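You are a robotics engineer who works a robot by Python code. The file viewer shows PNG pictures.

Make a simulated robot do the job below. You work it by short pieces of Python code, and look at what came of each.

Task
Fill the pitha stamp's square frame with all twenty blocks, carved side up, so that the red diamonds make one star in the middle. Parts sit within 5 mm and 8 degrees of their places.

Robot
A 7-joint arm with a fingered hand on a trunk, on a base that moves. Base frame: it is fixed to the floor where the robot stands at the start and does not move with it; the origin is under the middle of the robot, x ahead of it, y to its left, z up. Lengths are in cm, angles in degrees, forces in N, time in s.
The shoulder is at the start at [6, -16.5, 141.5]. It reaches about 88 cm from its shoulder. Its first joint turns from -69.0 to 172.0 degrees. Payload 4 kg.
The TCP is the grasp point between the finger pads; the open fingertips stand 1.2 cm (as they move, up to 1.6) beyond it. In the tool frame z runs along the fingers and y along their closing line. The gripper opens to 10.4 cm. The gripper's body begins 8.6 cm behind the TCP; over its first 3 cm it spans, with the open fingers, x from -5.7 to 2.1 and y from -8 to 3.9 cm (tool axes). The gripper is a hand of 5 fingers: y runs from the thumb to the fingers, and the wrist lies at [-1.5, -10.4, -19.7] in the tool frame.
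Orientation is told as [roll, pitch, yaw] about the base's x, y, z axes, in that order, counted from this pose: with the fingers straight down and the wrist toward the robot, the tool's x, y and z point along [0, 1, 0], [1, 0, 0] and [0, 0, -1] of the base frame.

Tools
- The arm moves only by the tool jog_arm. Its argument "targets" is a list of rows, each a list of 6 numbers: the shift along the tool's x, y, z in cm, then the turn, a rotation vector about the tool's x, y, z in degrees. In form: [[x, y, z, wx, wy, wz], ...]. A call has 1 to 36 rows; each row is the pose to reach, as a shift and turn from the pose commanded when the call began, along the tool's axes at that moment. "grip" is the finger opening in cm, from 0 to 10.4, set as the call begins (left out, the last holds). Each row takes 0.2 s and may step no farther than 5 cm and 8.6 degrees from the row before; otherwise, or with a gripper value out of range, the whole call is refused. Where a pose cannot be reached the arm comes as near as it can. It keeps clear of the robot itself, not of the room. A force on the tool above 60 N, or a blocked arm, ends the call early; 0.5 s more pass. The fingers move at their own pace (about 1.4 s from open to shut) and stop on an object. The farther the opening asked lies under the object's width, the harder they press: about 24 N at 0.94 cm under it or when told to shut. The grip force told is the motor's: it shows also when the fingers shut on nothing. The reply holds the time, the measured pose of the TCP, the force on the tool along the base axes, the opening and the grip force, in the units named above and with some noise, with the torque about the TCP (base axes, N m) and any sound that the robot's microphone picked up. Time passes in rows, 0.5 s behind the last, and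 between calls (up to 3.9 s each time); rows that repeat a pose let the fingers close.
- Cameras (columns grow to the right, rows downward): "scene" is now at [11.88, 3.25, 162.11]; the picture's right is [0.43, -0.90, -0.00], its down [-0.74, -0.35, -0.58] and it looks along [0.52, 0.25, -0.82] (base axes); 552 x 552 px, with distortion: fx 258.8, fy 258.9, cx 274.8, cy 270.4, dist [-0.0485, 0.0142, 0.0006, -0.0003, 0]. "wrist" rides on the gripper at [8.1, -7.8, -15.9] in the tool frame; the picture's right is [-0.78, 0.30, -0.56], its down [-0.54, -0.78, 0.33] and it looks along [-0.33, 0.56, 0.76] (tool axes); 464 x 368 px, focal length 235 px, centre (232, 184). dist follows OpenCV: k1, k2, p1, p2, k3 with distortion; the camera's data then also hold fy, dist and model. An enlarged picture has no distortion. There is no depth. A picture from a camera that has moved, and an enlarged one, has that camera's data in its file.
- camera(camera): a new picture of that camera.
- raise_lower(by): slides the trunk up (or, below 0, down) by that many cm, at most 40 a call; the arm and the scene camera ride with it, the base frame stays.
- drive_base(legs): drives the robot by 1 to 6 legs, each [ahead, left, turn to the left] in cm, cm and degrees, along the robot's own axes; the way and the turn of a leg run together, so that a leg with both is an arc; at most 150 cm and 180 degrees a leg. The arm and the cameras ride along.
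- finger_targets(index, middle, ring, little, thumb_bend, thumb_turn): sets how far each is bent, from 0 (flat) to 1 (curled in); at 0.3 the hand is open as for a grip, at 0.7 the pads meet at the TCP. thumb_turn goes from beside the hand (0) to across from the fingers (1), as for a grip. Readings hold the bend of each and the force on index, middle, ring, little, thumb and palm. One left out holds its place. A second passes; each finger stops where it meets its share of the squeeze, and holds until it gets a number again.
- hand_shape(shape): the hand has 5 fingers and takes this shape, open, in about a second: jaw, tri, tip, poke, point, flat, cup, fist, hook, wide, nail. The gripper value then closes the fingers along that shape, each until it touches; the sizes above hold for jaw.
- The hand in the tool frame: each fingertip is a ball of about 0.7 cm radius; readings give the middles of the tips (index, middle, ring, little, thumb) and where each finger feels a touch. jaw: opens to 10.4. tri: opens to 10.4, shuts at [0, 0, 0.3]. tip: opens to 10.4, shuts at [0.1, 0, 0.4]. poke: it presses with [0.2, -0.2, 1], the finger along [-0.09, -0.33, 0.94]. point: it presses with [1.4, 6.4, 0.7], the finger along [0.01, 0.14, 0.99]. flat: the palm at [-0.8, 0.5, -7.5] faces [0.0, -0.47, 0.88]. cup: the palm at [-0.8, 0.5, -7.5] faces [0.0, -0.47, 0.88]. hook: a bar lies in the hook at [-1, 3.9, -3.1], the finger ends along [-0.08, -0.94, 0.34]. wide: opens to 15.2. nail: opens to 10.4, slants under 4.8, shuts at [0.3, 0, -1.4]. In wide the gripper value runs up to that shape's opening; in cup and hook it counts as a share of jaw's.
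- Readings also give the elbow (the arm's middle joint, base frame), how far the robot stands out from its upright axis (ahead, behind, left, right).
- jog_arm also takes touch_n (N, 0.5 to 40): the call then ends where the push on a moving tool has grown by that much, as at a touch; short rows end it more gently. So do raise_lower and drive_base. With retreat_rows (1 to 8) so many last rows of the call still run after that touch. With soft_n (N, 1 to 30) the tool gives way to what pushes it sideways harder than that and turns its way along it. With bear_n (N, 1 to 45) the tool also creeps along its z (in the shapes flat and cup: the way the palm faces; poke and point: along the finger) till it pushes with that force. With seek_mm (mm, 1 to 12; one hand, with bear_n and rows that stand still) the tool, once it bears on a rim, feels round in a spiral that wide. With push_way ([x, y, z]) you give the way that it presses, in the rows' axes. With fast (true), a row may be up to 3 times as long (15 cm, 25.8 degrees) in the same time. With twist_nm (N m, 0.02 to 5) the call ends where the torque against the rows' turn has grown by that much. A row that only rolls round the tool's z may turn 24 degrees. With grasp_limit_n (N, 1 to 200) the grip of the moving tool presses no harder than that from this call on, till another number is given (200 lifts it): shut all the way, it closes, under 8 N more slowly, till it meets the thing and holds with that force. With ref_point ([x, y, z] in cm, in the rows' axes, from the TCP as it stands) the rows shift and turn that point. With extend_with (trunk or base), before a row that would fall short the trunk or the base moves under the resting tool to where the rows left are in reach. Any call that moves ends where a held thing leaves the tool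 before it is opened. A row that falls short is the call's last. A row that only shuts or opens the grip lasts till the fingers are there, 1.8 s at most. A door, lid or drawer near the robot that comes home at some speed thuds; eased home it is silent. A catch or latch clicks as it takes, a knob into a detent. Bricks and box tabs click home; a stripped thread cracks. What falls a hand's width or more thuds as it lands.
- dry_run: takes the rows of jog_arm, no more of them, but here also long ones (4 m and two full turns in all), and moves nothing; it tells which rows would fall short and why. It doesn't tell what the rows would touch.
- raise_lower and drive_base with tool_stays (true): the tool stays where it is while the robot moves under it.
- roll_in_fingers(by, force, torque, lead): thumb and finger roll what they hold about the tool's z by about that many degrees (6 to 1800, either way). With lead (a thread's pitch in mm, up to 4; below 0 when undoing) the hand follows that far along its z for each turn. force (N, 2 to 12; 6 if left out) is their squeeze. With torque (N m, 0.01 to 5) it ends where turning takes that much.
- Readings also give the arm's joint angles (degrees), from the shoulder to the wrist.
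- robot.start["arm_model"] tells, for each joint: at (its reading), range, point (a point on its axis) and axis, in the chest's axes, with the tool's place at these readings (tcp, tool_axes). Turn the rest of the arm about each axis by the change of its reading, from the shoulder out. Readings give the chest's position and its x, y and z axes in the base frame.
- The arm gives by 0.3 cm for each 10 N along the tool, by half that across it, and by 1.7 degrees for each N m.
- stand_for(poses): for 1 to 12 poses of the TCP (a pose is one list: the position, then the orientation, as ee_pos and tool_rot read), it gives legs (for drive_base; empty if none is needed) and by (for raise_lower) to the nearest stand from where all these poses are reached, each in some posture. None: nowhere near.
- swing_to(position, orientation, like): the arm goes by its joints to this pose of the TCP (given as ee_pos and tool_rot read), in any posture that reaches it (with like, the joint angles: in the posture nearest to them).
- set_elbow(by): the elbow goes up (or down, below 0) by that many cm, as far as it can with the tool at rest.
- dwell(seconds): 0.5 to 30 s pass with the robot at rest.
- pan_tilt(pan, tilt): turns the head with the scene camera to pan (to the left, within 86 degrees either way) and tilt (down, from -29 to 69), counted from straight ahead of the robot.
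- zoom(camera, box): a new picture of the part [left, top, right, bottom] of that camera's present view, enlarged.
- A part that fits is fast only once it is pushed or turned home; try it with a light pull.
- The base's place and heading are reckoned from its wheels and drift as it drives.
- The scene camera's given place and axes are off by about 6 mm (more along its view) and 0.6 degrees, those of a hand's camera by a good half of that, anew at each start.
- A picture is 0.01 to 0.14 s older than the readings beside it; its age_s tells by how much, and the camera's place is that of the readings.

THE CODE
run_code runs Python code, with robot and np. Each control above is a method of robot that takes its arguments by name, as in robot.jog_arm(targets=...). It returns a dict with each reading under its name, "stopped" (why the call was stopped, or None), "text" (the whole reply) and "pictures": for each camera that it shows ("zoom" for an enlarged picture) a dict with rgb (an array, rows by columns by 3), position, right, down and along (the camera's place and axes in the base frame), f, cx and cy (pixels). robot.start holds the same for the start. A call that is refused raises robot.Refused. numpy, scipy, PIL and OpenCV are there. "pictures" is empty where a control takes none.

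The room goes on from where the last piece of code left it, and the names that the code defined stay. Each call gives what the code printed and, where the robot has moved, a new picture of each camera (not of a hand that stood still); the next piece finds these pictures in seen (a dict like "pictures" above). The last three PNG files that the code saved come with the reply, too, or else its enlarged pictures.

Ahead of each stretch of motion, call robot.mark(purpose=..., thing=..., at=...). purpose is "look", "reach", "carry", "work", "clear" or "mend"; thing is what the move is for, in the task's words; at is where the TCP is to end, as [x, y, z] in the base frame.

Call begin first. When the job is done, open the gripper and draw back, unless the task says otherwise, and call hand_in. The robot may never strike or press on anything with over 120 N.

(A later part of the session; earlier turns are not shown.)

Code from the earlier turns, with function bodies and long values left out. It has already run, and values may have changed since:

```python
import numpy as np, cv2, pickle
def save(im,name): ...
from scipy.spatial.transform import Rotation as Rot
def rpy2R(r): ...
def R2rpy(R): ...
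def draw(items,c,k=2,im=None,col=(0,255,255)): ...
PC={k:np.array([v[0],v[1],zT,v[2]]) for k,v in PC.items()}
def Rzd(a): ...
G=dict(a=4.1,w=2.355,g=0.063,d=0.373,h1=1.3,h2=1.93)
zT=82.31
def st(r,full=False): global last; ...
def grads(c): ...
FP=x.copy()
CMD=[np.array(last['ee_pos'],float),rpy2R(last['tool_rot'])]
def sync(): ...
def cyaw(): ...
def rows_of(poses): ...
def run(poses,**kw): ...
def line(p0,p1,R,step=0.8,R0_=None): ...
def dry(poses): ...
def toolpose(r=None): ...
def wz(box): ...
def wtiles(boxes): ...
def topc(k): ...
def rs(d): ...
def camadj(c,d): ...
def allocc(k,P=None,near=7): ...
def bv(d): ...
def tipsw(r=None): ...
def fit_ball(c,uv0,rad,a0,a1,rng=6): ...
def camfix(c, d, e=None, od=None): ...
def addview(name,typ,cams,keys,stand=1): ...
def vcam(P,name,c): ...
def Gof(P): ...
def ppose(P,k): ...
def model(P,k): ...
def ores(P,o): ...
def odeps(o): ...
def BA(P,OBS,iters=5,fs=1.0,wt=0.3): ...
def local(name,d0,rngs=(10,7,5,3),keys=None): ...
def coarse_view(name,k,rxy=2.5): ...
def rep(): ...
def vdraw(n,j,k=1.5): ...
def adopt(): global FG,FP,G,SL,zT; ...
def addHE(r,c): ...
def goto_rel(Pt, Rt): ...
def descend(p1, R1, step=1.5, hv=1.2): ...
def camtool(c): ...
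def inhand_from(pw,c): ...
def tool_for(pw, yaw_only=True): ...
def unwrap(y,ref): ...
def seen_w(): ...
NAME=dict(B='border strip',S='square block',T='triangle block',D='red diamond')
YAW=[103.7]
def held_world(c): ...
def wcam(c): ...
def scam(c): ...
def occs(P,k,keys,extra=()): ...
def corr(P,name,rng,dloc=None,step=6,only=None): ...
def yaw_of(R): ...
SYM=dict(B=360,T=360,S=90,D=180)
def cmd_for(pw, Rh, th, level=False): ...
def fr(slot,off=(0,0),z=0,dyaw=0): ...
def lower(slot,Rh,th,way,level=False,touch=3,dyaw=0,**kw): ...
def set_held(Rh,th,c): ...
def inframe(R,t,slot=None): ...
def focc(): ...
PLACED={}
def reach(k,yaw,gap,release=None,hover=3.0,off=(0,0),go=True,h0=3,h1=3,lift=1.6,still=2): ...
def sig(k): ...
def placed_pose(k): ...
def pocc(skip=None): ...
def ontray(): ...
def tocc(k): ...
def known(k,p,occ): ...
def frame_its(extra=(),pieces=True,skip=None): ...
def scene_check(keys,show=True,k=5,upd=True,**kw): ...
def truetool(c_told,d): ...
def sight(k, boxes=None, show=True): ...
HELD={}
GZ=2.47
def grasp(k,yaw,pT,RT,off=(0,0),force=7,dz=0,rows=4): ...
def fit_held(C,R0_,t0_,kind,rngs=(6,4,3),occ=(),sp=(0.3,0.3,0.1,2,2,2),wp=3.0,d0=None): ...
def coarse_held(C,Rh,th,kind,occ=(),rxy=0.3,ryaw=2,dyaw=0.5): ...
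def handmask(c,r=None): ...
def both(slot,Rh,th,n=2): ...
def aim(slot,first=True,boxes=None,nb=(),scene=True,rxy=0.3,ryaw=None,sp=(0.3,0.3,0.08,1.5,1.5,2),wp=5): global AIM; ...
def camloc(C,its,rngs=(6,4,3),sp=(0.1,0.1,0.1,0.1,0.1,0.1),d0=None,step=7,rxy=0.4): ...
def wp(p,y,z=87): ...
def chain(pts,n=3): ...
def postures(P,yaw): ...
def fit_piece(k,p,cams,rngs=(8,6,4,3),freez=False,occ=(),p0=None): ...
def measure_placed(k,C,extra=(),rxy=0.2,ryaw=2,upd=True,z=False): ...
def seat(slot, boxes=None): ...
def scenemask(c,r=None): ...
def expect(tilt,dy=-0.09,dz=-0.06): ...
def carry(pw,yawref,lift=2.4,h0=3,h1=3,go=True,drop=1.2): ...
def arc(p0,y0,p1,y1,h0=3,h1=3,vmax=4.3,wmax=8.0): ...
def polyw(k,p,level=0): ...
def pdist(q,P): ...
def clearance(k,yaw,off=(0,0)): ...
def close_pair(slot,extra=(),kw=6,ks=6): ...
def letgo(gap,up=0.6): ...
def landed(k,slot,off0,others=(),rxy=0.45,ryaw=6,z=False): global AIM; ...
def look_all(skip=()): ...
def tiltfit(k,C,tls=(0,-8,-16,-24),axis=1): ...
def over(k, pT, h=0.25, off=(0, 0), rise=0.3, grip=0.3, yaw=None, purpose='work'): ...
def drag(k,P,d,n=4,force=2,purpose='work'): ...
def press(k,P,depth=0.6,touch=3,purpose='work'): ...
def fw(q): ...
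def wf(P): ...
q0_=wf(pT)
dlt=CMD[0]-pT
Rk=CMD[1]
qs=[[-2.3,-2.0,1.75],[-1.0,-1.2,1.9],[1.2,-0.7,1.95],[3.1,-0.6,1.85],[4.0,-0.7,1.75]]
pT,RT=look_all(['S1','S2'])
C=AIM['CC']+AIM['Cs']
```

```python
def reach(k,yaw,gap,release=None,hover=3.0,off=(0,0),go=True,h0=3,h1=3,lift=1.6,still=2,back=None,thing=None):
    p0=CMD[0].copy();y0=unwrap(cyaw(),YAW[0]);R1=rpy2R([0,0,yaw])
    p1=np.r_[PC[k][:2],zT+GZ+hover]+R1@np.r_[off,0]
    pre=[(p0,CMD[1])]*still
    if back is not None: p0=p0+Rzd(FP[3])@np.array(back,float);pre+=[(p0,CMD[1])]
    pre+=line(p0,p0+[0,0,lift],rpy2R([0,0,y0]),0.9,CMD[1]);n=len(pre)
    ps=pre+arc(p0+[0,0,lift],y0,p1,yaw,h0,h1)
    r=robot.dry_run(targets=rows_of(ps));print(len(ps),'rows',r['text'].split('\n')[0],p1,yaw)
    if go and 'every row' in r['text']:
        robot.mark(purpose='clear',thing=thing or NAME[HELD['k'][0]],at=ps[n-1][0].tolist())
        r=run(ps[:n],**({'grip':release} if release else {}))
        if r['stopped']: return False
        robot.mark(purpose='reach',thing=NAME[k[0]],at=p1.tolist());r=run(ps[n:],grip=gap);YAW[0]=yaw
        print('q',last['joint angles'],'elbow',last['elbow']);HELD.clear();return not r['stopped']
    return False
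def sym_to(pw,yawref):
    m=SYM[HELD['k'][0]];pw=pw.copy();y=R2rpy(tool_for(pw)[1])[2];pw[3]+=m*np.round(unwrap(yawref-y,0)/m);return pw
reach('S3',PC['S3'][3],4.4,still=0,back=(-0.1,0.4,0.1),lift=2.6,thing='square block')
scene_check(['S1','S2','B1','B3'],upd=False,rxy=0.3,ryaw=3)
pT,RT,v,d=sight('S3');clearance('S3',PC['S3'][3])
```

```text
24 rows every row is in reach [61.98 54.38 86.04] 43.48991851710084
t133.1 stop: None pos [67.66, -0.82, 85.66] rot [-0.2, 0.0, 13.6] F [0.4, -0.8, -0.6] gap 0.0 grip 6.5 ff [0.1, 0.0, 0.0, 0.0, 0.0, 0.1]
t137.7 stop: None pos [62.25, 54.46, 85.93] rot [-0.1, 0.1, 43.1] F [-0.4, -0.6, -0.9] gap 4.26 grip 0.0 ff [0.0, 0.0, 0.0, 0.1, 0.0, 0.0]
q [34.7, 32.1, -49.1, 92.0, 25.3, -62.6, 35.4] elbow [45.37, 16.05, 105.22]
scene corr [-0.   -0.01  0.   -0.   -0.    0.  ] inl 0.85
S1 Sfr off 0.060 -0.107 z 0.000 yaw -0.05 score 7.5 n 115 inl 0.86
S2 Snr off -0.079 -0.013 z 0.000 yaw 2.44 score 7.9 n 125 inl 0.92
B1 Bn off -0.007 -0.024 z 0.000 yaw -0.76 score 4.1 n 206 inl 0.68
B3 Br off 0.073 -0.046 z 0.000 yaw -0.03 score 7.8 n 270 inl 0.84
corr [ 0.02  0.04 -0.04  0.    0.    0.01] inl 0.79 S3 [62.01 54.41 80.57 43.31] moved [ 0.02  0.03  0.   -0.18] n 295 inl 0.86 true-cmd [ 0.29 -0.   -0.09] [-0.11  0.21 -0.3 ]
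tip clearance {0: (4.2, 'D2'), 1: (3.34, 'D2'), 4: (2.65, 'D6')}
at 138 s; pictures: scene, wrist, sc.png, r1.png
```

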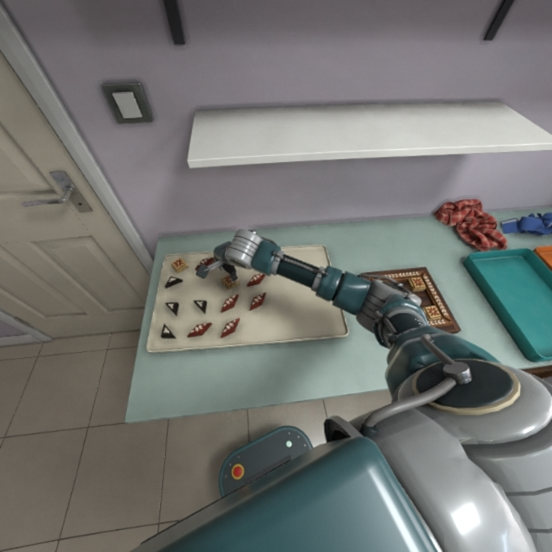

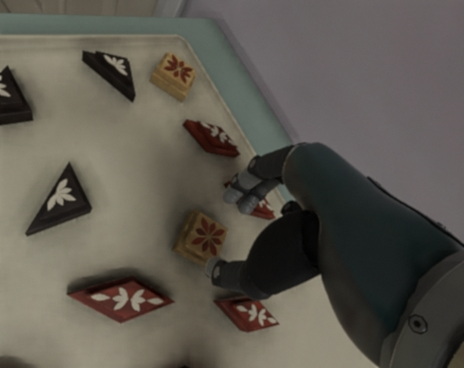

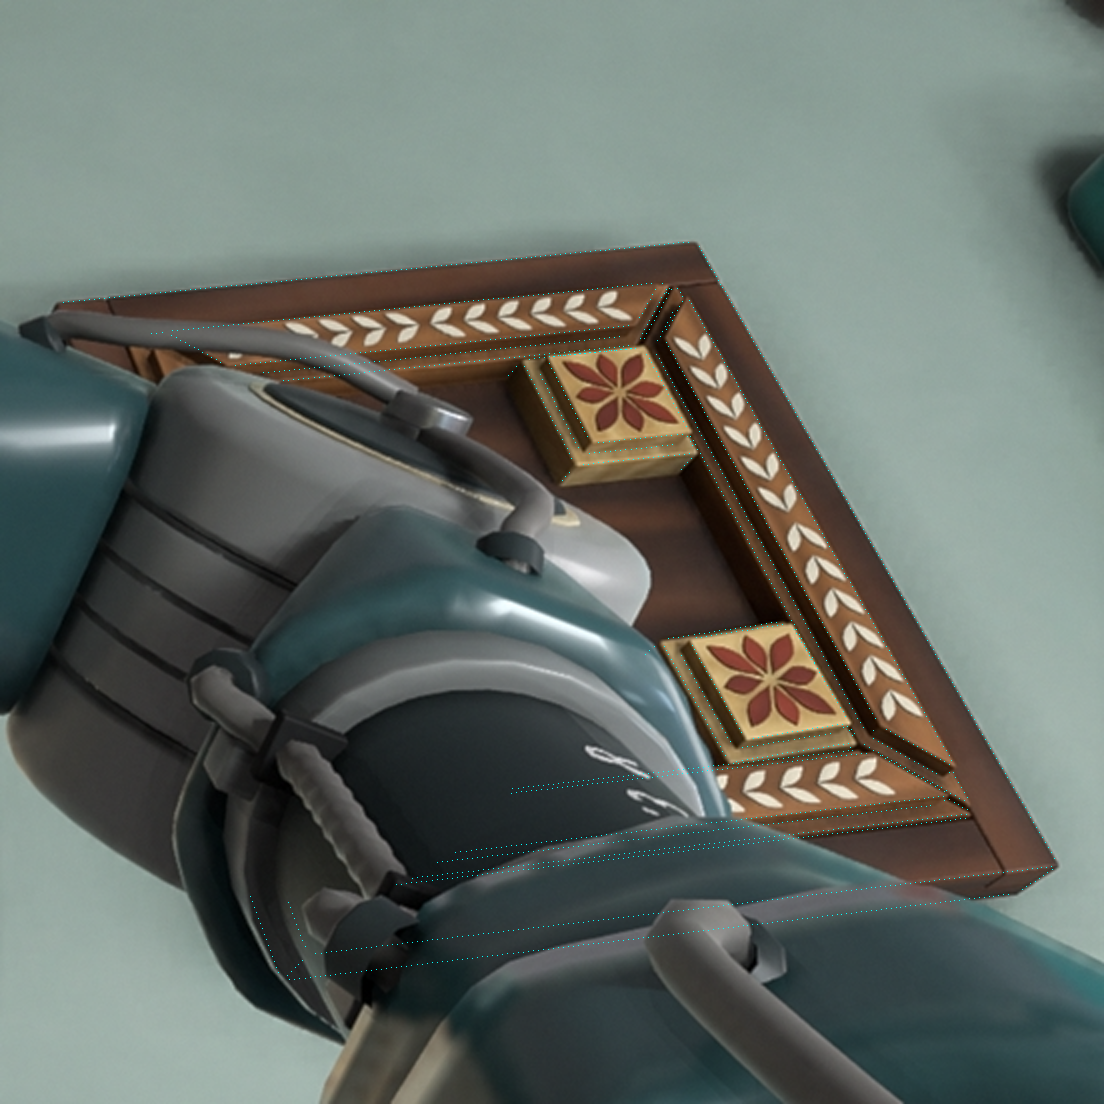

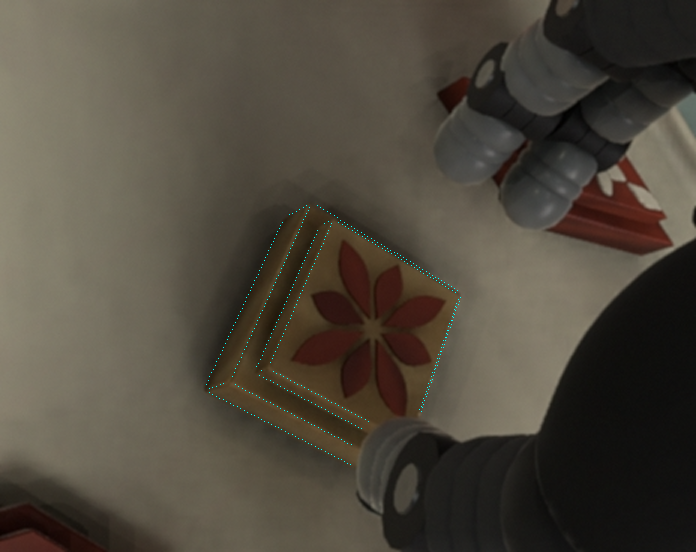

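```python
PLACED['S1']['off']=np.array([0.06,-0.107,-0.05]);PLACED['S2']['off']=np.array([-0.07,-0.01,2.45])
BIAS=np.zeros(3)
def run(poses,**kw):
    p0=CMD[0].copy();R0_=CMD[1];m0=np.array(last['ee_pos'])
    r=robot.jog_arm(targets=rows_of(poses),**kw);st(r)
    if r['stopped']:
        P=np.array([p0]+[p for p,_ in poses]);RR=[R0_]+[R for _,R in poses];m=p0+np.array(r['ee_pos'])-m0;b=(1e9,)
        for i in range(len(poses)):
            e=P[i+1]-P[i];s=np.clip((m-P[i])@e/max(e@e,1e-9),0,1);q=P[i]+s*e
            if np.linalg.norm(q-m)<b[0]: b=(np.linalg.norm(q-m),q,RR[i]@Rot.from_rotvec(s*Rot.from_matrix(RR[i].T@RR[i+1]).as_rotvec()).as_matrix())
        if 'as much as was asked' in r['stopped']: CMD[0],CMD[1]=b[1],b[2]
        else: sync()
    else: CMD[0]=np.array(poses[-1][0],float);CMD[1]=poses[-1][1]
    return r
def trim(p,R,g=0.35):
    CMD[0]=CMD[0]+g*(p-CMD[0]);CMD[1]=CMD[1]@Rot.from_rotvec(g*Rot.from_matrix(CMD[1].T@R).as_rotvec()).as_matrix()
trim(pT,RT,0.6)
if grasp('S3',PC['S3'][3],pT,RT) and 2.5<last['finger_gap']<3.3:
    expect(1.2)
    if carry(sym_to(fr('Sfl',(-0.15,-1.3),2.3),105),105):
        Rh,th=aim('Sfl',nb=['B2','B4'])
```

```text
t139.1 stop: None pos [62.1, 54.52, 83.08] rot [-0.1, 0.1, 43.2] F [-0.6, 0.1, 0.8] gap 4.26 grip 0.0 ff [0.1, 0.1, 0.1, 0.1, 0.1, 0.1]
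t140.8 stop: None pos [62.1, 54.52, 83.09] rot [-0.1, 0.1, 43.1] F [-0.4, -0.2, 0.8] gap 2.86 grip 7.1 ff [4.0, 3.0, 0.0, 0.1, 6.9, 0.0]
tips [0.92, 2.13, 0.39] [-0.82, 2.37, 0.48] [-0.02, -2.34, 0.31] touch [[0.93, 1.7, 0.52], [-0.61, 1.89, 0.8], None, None, [0.1, -1.71, 0.3]]
25 rows every row is in reach [66.61  4.51 85.94] [  0.    -1.2  105.13]
t146.9 stop: None pos [66.67, 4.34, 85.95] rot [0.0, -1.1, 105.1] F [-0.8, -1.0, -1.4] gap 2.86 grip 6.7 ff [3.6, 3.0, 0.0, 0.1, 6.8, 0.0]
q [12.3, 76.8, -36.5, 56.1, 130.8, -75.2, -115.2] elbow [41.82, -5.56, 120.09] touch [[0.98, 1.52, 0.4], [-0.67, 1.73, 0.72], None, None, [0.0, -1.68, 0.29]]
corr [-0.03  0.07  0.11 -0.01  0.   -0.04] inl 0.83 0.81 true-cmd [-0.07 -0.11  0.01] [ 0.05  0.06 -0.09]
held S3 off -0.227 -1.394 z 2.283 yaw 0.72 tilt -0.8 0.2 score 5.4 n 632 inl 0.75 shift in hand [-0.02  0.    0.02] dyaw 0.8
B2 Bf off 0.032 0.074 z 0.000 yaw -0.18 score 5.3 n 382 inl 0.77
B4 Bl off 0.147 0.032 z 0.000 yaw 0.21 score 6.6 n 893 inl 0.71
at 147 s; pictures: scene, wrist, r1.png
```

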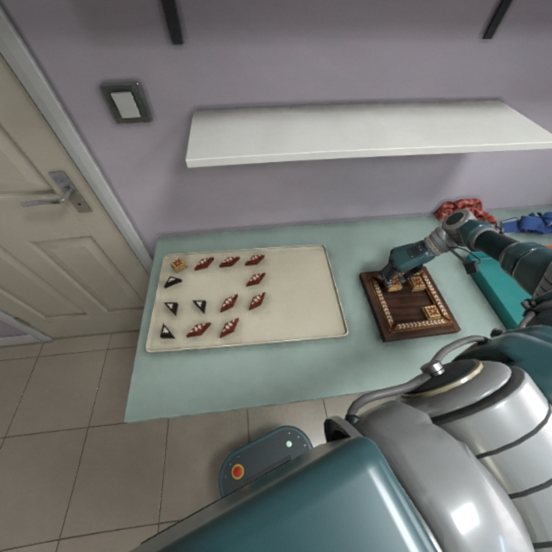

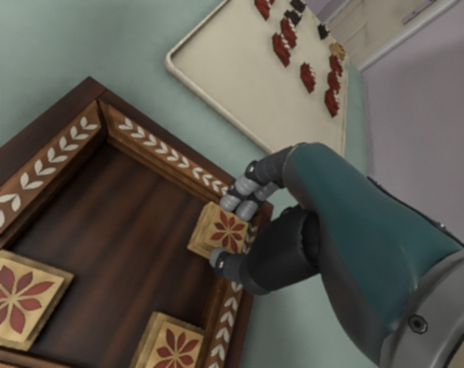

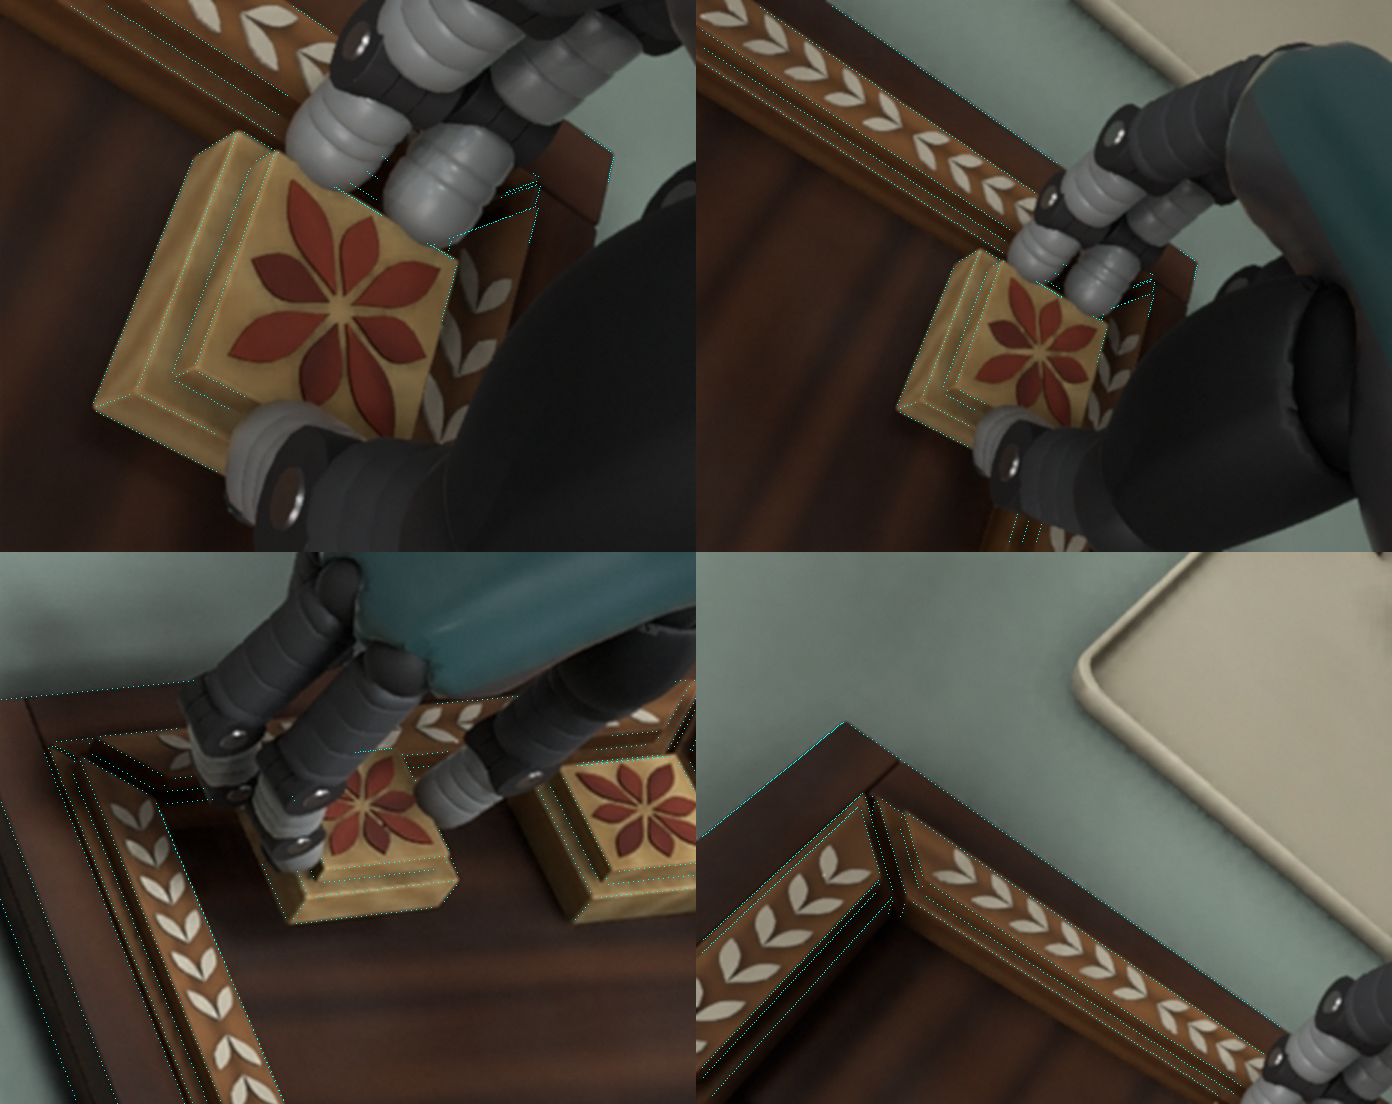

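```python
way=[((-0.15,-1.4),1.8),((-0.1,-1.4),1.2),((-0.03,-1.4),0.7),((0.08,-1.4),0.35),((0.17,-1.4),0.15),((0.19,-1.4),0.03)]
lower('Sfl',Rh,th,way,touch=3);print(last['joint angles'],last.get('touch'))
Rh,th=seat('Sfl')
```

```text
t148.4 stop: None pos [66.93, 4.36, 83.75] rot [0.2, -1.2, 104.5] F [-2.4, -0.7, 0.3] gap 2.87 grip 7.2 ff [4.3, 3.2, 0.1, 0.1, 7.4, 0.0]
[14.9, 72.6, -36.9, 51.3, 127.7, -76.2, -116.2] [[0.79, 1.65, 0.38], [-0.72, 1.81, 0.74], None, None, [-0.11, -1.76, 0.32]]
seat S3 off 0.121 -1.288 z 0.078 yaw 0.25 tilt -0.6 0.2 | refit off 0.101 -1.319 z 0.086 yaw 0.13 tilt -0.0 -0.0 inl 0.82 0.75 true-cmd [-0.16 -0.02  0.06]
at 148 s; pictures: scene, wrist, r1.png
```

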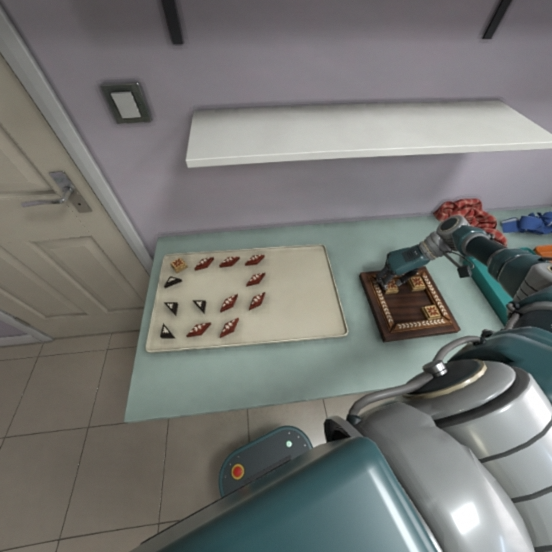

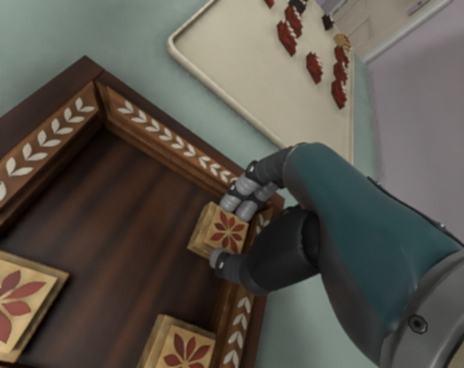

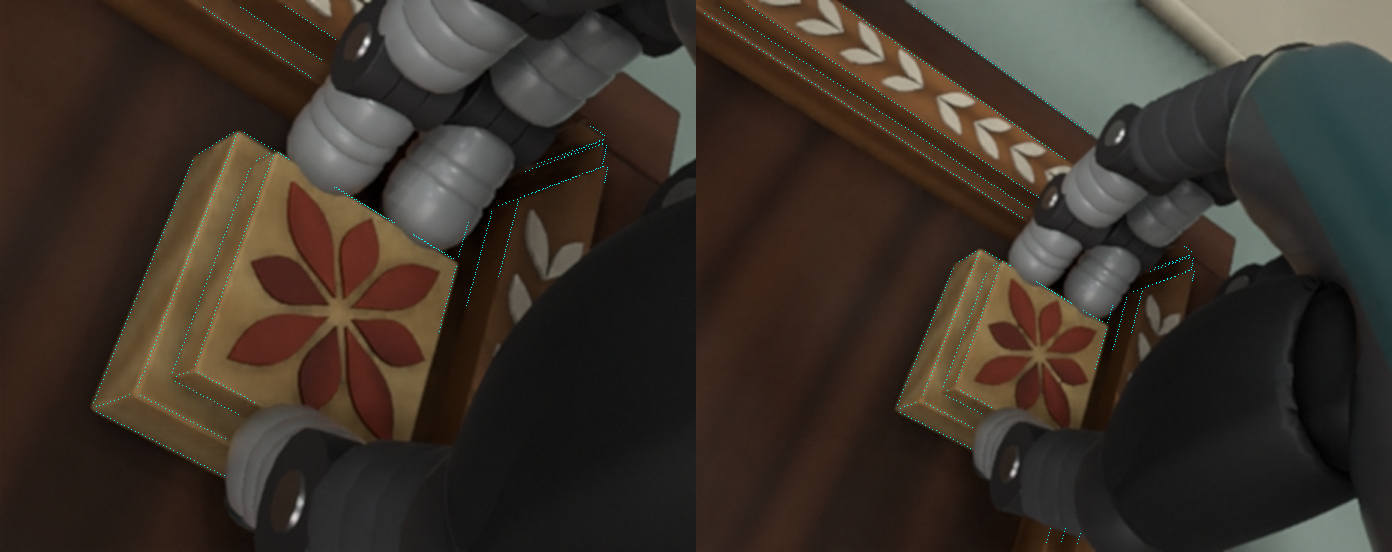

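```python
PLACED['S3']=dict(slot='Sfl',off=np.array([0.1,-1.25,0.2]))
CMDsave=None
reach('S4',PC['S4'][3],4.4,release=3.55)
pT,RT,v,d=sight('S4');clearance('S4',PC['S4'][3]);trim(pT,RT)
scene_check(['S3'],upd=False,rxy=0.3,ryaw=3)
```

```text
28 rows every row is in reach [65.67 72.53 86.04] 49.73817858526171
t150.3 stop: None pos [66.97, 4.46, 85.37] rot [-0.2, -0.1, 104.5] F [-0.5, -0.1, 0.0] gap 3.42 grip 0.0 ff [0.0, 0.0, 0.1, 0.0, 0.0, 0.1]
t155.6 stop: None pos [65.68, 72.48, 86.03] rot [-0.1, 0.0, 49.8] F [0.6, -0.1, -0.7] gap 4.2 grip 0.0 ff [0.0, 0.0, 0.0, 0.2, 0.0, 0.0]
q [55.5, 4.2, -56.5, 45.7, 32.3, -49.4, 21.7] elbow [45.49, 35.15, 110.33]
corr [ 0.07  0.13 -0.12  0.    0.   -0.01] inl 0.83 S4 [65.69 72.55 80.57 49.29] moved [ 0.02  0.02  0.   -0.45] n 289 inl 0.78 true-cmd [ 0.13 -0.02  0.  ] [-0.16  0.03 -0.08]
tip clearance {0: (6.46, 'T1'), 1: (7.4, 'T1'), 4: (3.47, 'T1')}
scene corr [ 0.02 -0.   -0.02 -0.01  0.    0.01] inl 0.89
S3 Sfl off 0.118 -1.247 z 0.000 yaw 0.13 score 7.5 n 111 inl 0.91
at 156 s; pictures: scene, wrist, r1.png, sc.png
```

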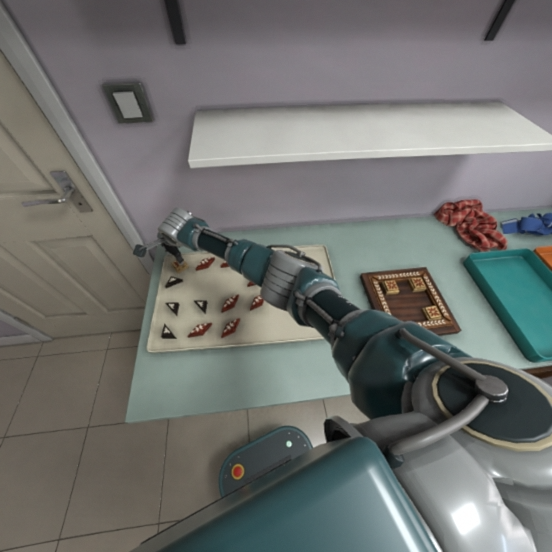

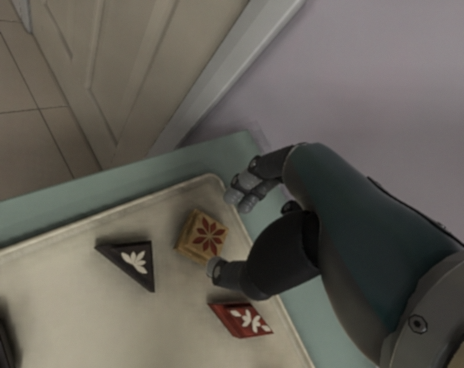

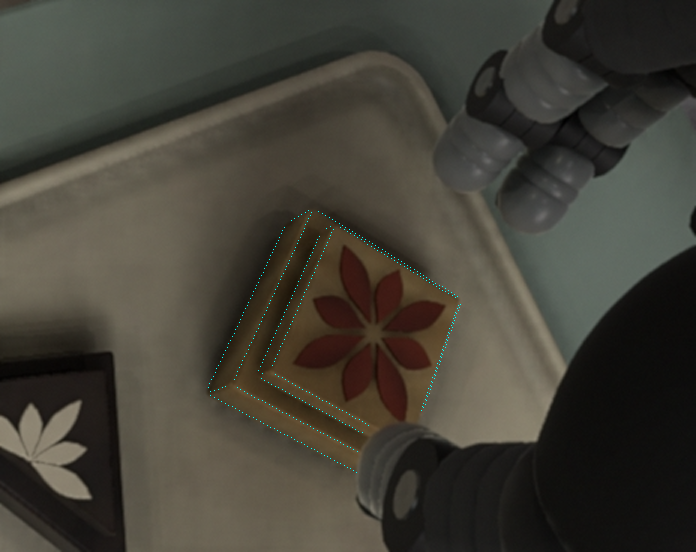

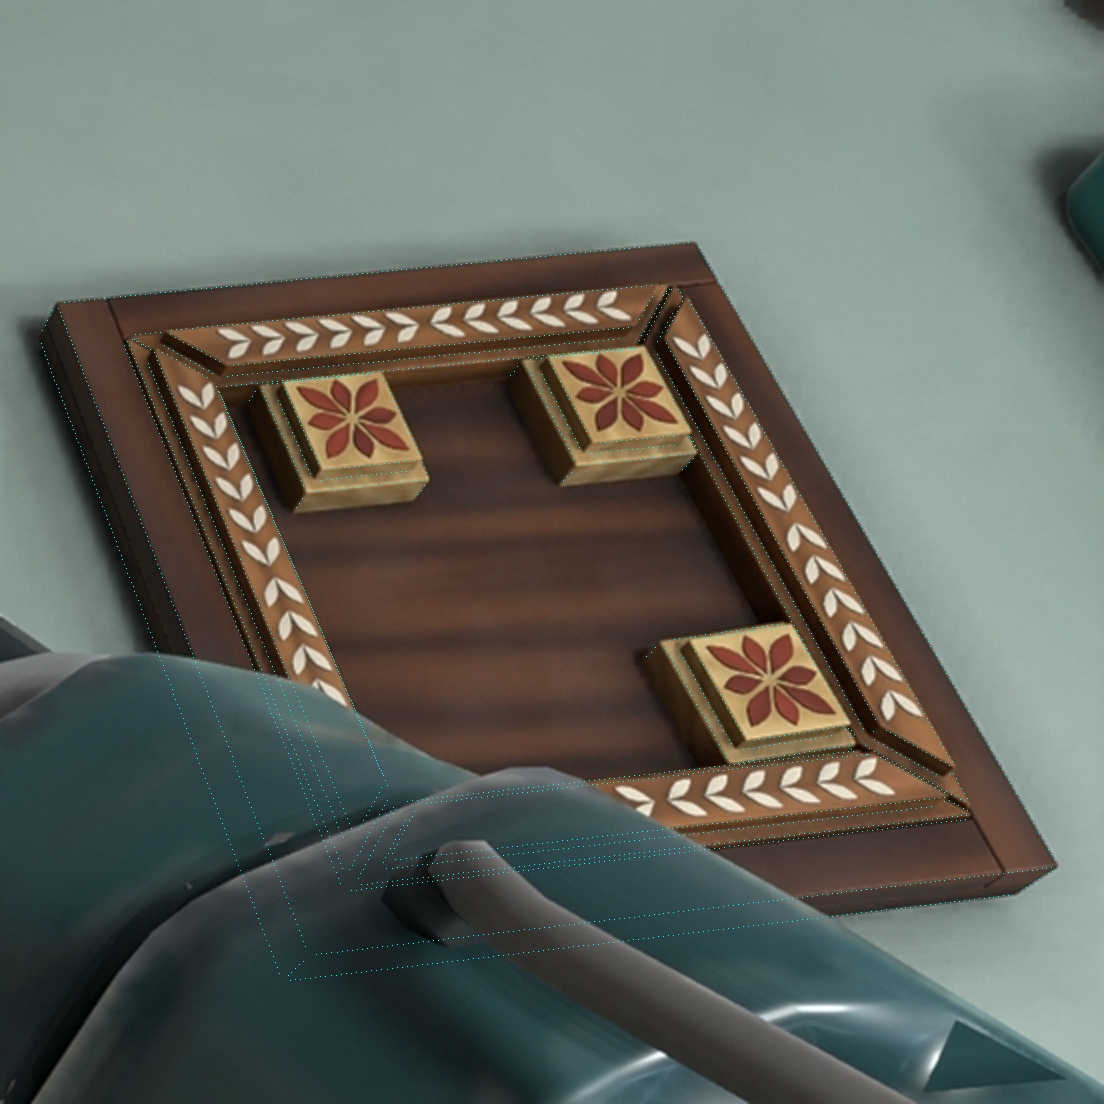

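```python
PLACED['S3']['off']=np.array([0.118,-1.247,0.13])
if grasp('S4',PC['S4'][3],pT,RT) and 2.5<last['finger_gap']<3.3:
    expect(1.2)
    if carry(sym_to(fr('Snl',(1.4,-0.2),2.3),15),15):
        Rh,th=aim('Snl',nb=['B4','B1','S2'])
```

```text
t156.9 stop: None pos [65.65, 72.47, 83.01] rot [0.0, 0.1, 49.2] F [0.2, -0.1, -0.1] gap 4.2 grip 0.1 ff [0.0, 0.0, 0.0, 0.0, 0.1, 0.0]
t158.5 stop: None pos [65.66, 72.46, 83.02] rot [0.0, 0.0, 49.2] F [0.0, -0.7, -0.4] gap 2.89 grip 7.0 ff [3.7, 4.0, 0.1, 0.0, 7.4, 0.1]
tips [0.89, 2.24, 0.44] [-0.86, 2.26, 0.42] [0.08, -2.21, 0.31] touch [[0.73, 1.71, 0.35], [-0.53, 1.97, 0.92], None, None, [0.01, -1.77, 0.45]]
32 rows every row is in reach [58.12  3.23 85.94] [ 0.   -1.2  15.13]
t165.8 stop: None pos [58.15, 3.13, 85.89] rot [0.0, -1.0, 15.3] F [0.3, 0.1, 0.3] gap 2.89 grip 7.2 ff [3.4, 3.3, 0.0, 0.1, 6.9, 0.1]
q [16.6, 104.2, -83.1, 110.1, -37.4, -21.7, 143.7] elbow [37.83, -8.73, 134.98] touch [[0.79, 1.59, 0.35], [-0.82, 2.0, 0.85], None, None, [0.05, -1.58, 0.32]]
corr [ 0.09  0.02 -0.07  0.04 -0.03  0.02] inl 0.85 0.82 true-cmd [ 0.01 -0.06 -0.1 ] [0.1  0.11 0.2 ]
held S4 off 1.414 -0.206 z 2.241 yaw 0.47 tilt 0.1 -1.1 score 5.9 n 635 inl 0.91 shift in hand [ 0.05  0.02 -0.04] dyaw 0.3
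B4 Bl off 0.112 0.022 z 0.000 yaw 0.02 score 6.3 n 1286 inl 0.94
B1 Bn off -0.048 -0.037 z 0.000 yaw 0.01 score 5.9 n 838 inl 0.85
S2 Snr off -0.045 -0.070 z 0.000 yaw 1.90 score 7.7 n 84 inl 0.88
at 166 s; pictures: scene, wrist, r1.png
```

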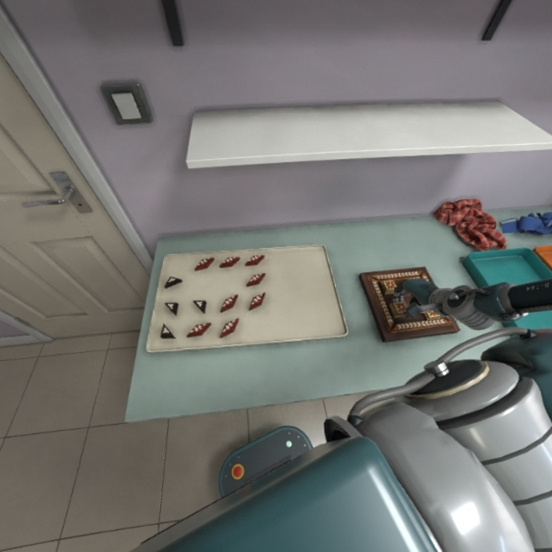

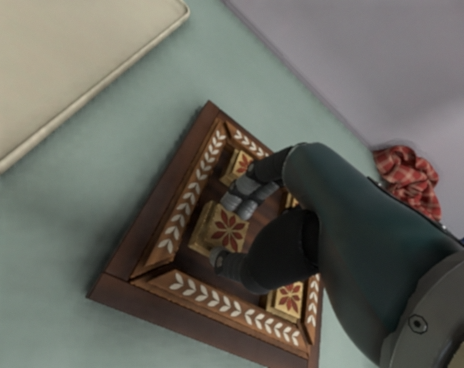

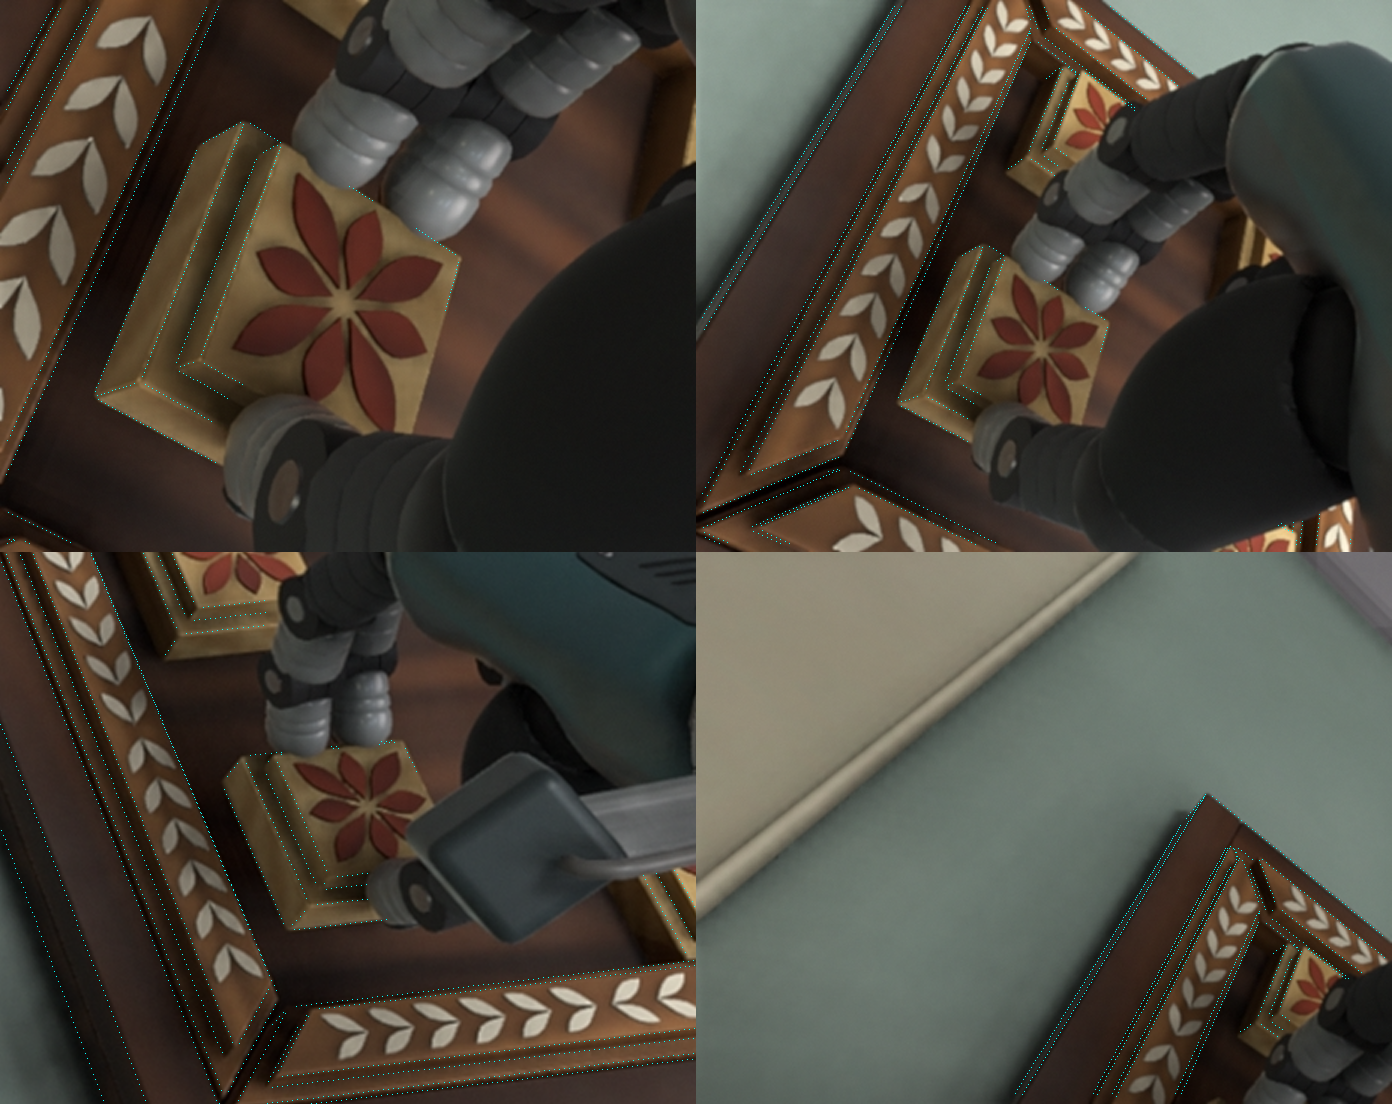

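```python
way=[((1.45,-0.17),1.8),((1.45,-0.12),1.2),((1.45,-0.05),0.7),((1.45,0.06),0.35),((1.45,0.15),0.15),((1.45,0.17),0.03)]
lower('Snl',Rh,th,way,touch=3);print(last['joint angles'],last.get('touch'))
Rh,th=seat('Snl')
```

```text
t167.3 stop: None pos [58.05, 3.57, 83.62] rot [0.1, -1.0, 14.8] F [0.5, 0.3, 1.2] gap 2.89 grip 7.2 ff [3.3, 3.3, 0.0, 0.0, 6.7, 0.0]
[16.3, 100.6, -83.8, 107.8, -37.0, -23.4, 143.1] [[0.88, 1.68, 0.44], [-0.76, 1.98, 0.85], None, None, [0.02, -1.67, 0.29]]
seat S4 off 1.426 0.128 z 0.036 yaw -0.06 tilt 0.1 -1.1 | refit off 1.420 0.152 z 0.038 yaw 0.16 tilt 0.1 -1.1 inl 0.82 0.82 true-cmd [-0.   -0.11 -0.09]
at 167 s; pictures: scene, wrist, r1.png
```

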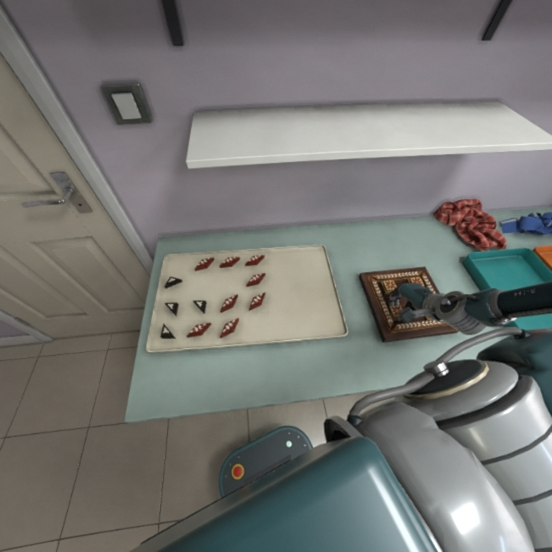

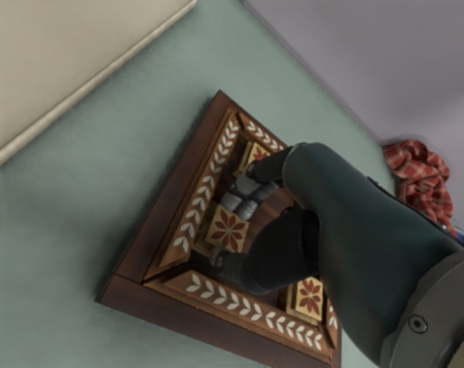

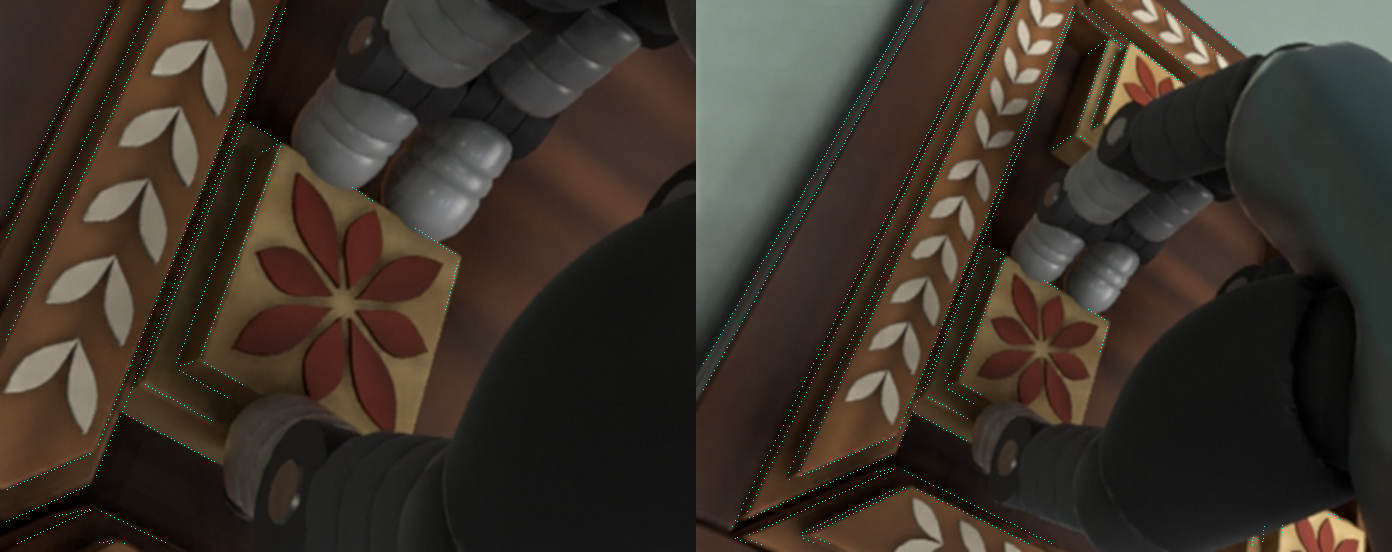

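```python
PLACED['S4']=dict(slot='Snl',off=np.array([1.47,0.14,0.0]))
p0=CMD[0].copy();Rl=rpy2R([0,0,cyaw()])
ps=[(p0,CMD[1])]*2+line(p0,p0+[0,0,3.4],Rl,0.9,CMD[1])
robot.mark(purpose='clear',thing='square block',at=ps[-1][0].tolist());run(ps,grip=3.55);HELD.clear()
robot.mark(purpose='reach',thing='red diamond',at=np.r_[PC['D1'][:2],86].tolist())
st(robot.hand_shape(shape='tip'),True)
yaw=PC['D1'][3]+112.5;ps=arc(CMD[0],cyaw(),np.r_[PC['D1'][:2],zT+GZ+3],yaw,1,3);r=dry(ps)
if 'every row' in r['text']:
    run(ps,grip=3.2);YAW[0]=yaw;print(last['fingertips'],last['joint angles'],last['elbow'])
    pT,RT,v,d=sight('D1');clearance('D1',yaw);trim(pT,RT)
    scene_check(['S4'],upd=False,rxy=0.3,ryaw=3)
```

```text
t169.3 stop: None pos [58.04, 3.5, 87.17] rot [0.3, -0.3, 14.8] F [-1.1, -0.3, -0.3] gap 3.5 grip 0.1 ff [0.0, 0.1, 0.0, 0.0, 0.1, 0.0]
time: 170.2
ee_pos: [58.01, 3.5, 87.16]
tool_rot: [0.4, -0.3, 14.8]
contact_force: [-0.1, -0.1, 0.2]
ft_torque: [-0.02, 0.04, 0.02]
finger_gap: 10.39
grip_force: 0.0
shape: tip
bend: [0.3, 0.92, 0.95, 0.96, 0.33, 0.98]
finger forces: [0.0, 0.1, 0.0, 0.0, 0.0, 0.0]
fingertips: [[-0.03, 5.8, 0.16], [-0.93, -0.33, -4.46], [-2.52, -0.76, -5.56], [-3.62, -0.81, -6.21], [-0.07, -5.85, 0.15]]
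joint angles: [15.5, 106.1, -80.7, 112.0, -32.4, -20.5, 140.1]
elbow: [37.89, -8.81, 136.37]
trunk travel left (down, up): [-78.2, 12.8]
robot x, y, heading: [6.68, 30.38, 32.9]
stands out: [34.6, 24.0, 24.0, 57.2]
chest position: [7.4, 30.29, 128.84]
chest axes: [[0.839, 0.5441, -0.0005], [-0.5441, 0.839, 0.0043], [0.0028, -0.0033, 1.0]]
head pan, tilt: [-24.9, 54.0]
dry: every row is in reach
fingertips at the last pose, as now bent (base frame): [[74.3, 53.1, 85.8], [72.2, 47.3, 90.5], [73.4, 46.2, 91.5], [74.4, 45.6, 92.2], [68.8, 42.8, 85.8]]
t174.8 stop: None pos [71.53, 47.88, 86.0] rot [0.0, 0.0, 61.9] F [-0.1, 0.5, 0.2] gap 3.13 grip 0.0 ff [0.1, 0.0, 0.0, 0.1, 0.0, 0.1]
[[-0.02, 2.29, 0.38], [-0.87, -0.34, -4.71], [-2.52, -0.76, -5.56], [-3.75, -0.76, -6.08], [-0.01, -2.4, 0.27]] [38.2, 37.7, -41.5, 74.6, 56.9, -52.0, -11.2] [47.29, 13.33, 107.96]
corr [-0.07  0.22 -0.05 -0.01  0.01  0.02] inl 0.79 D1 [ 71.54  48.05  80.57 -50.76] moved [-0.   -0.    0.   -0.11] n 221 inl 0.73 true-cmd [ 0.08  0.02 -0.11] [0.04 0.09 0.04]
tip clearance {0: (3.33, 'D2'), 4: (4.34, 'D4')}
scene corr [ 0.    0.01  0.02 -0.   -0.   -0.  ] inl 0.85
S4 not seen
at 175 s; pictures: scene, wrist, r1.png, sc.png
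```

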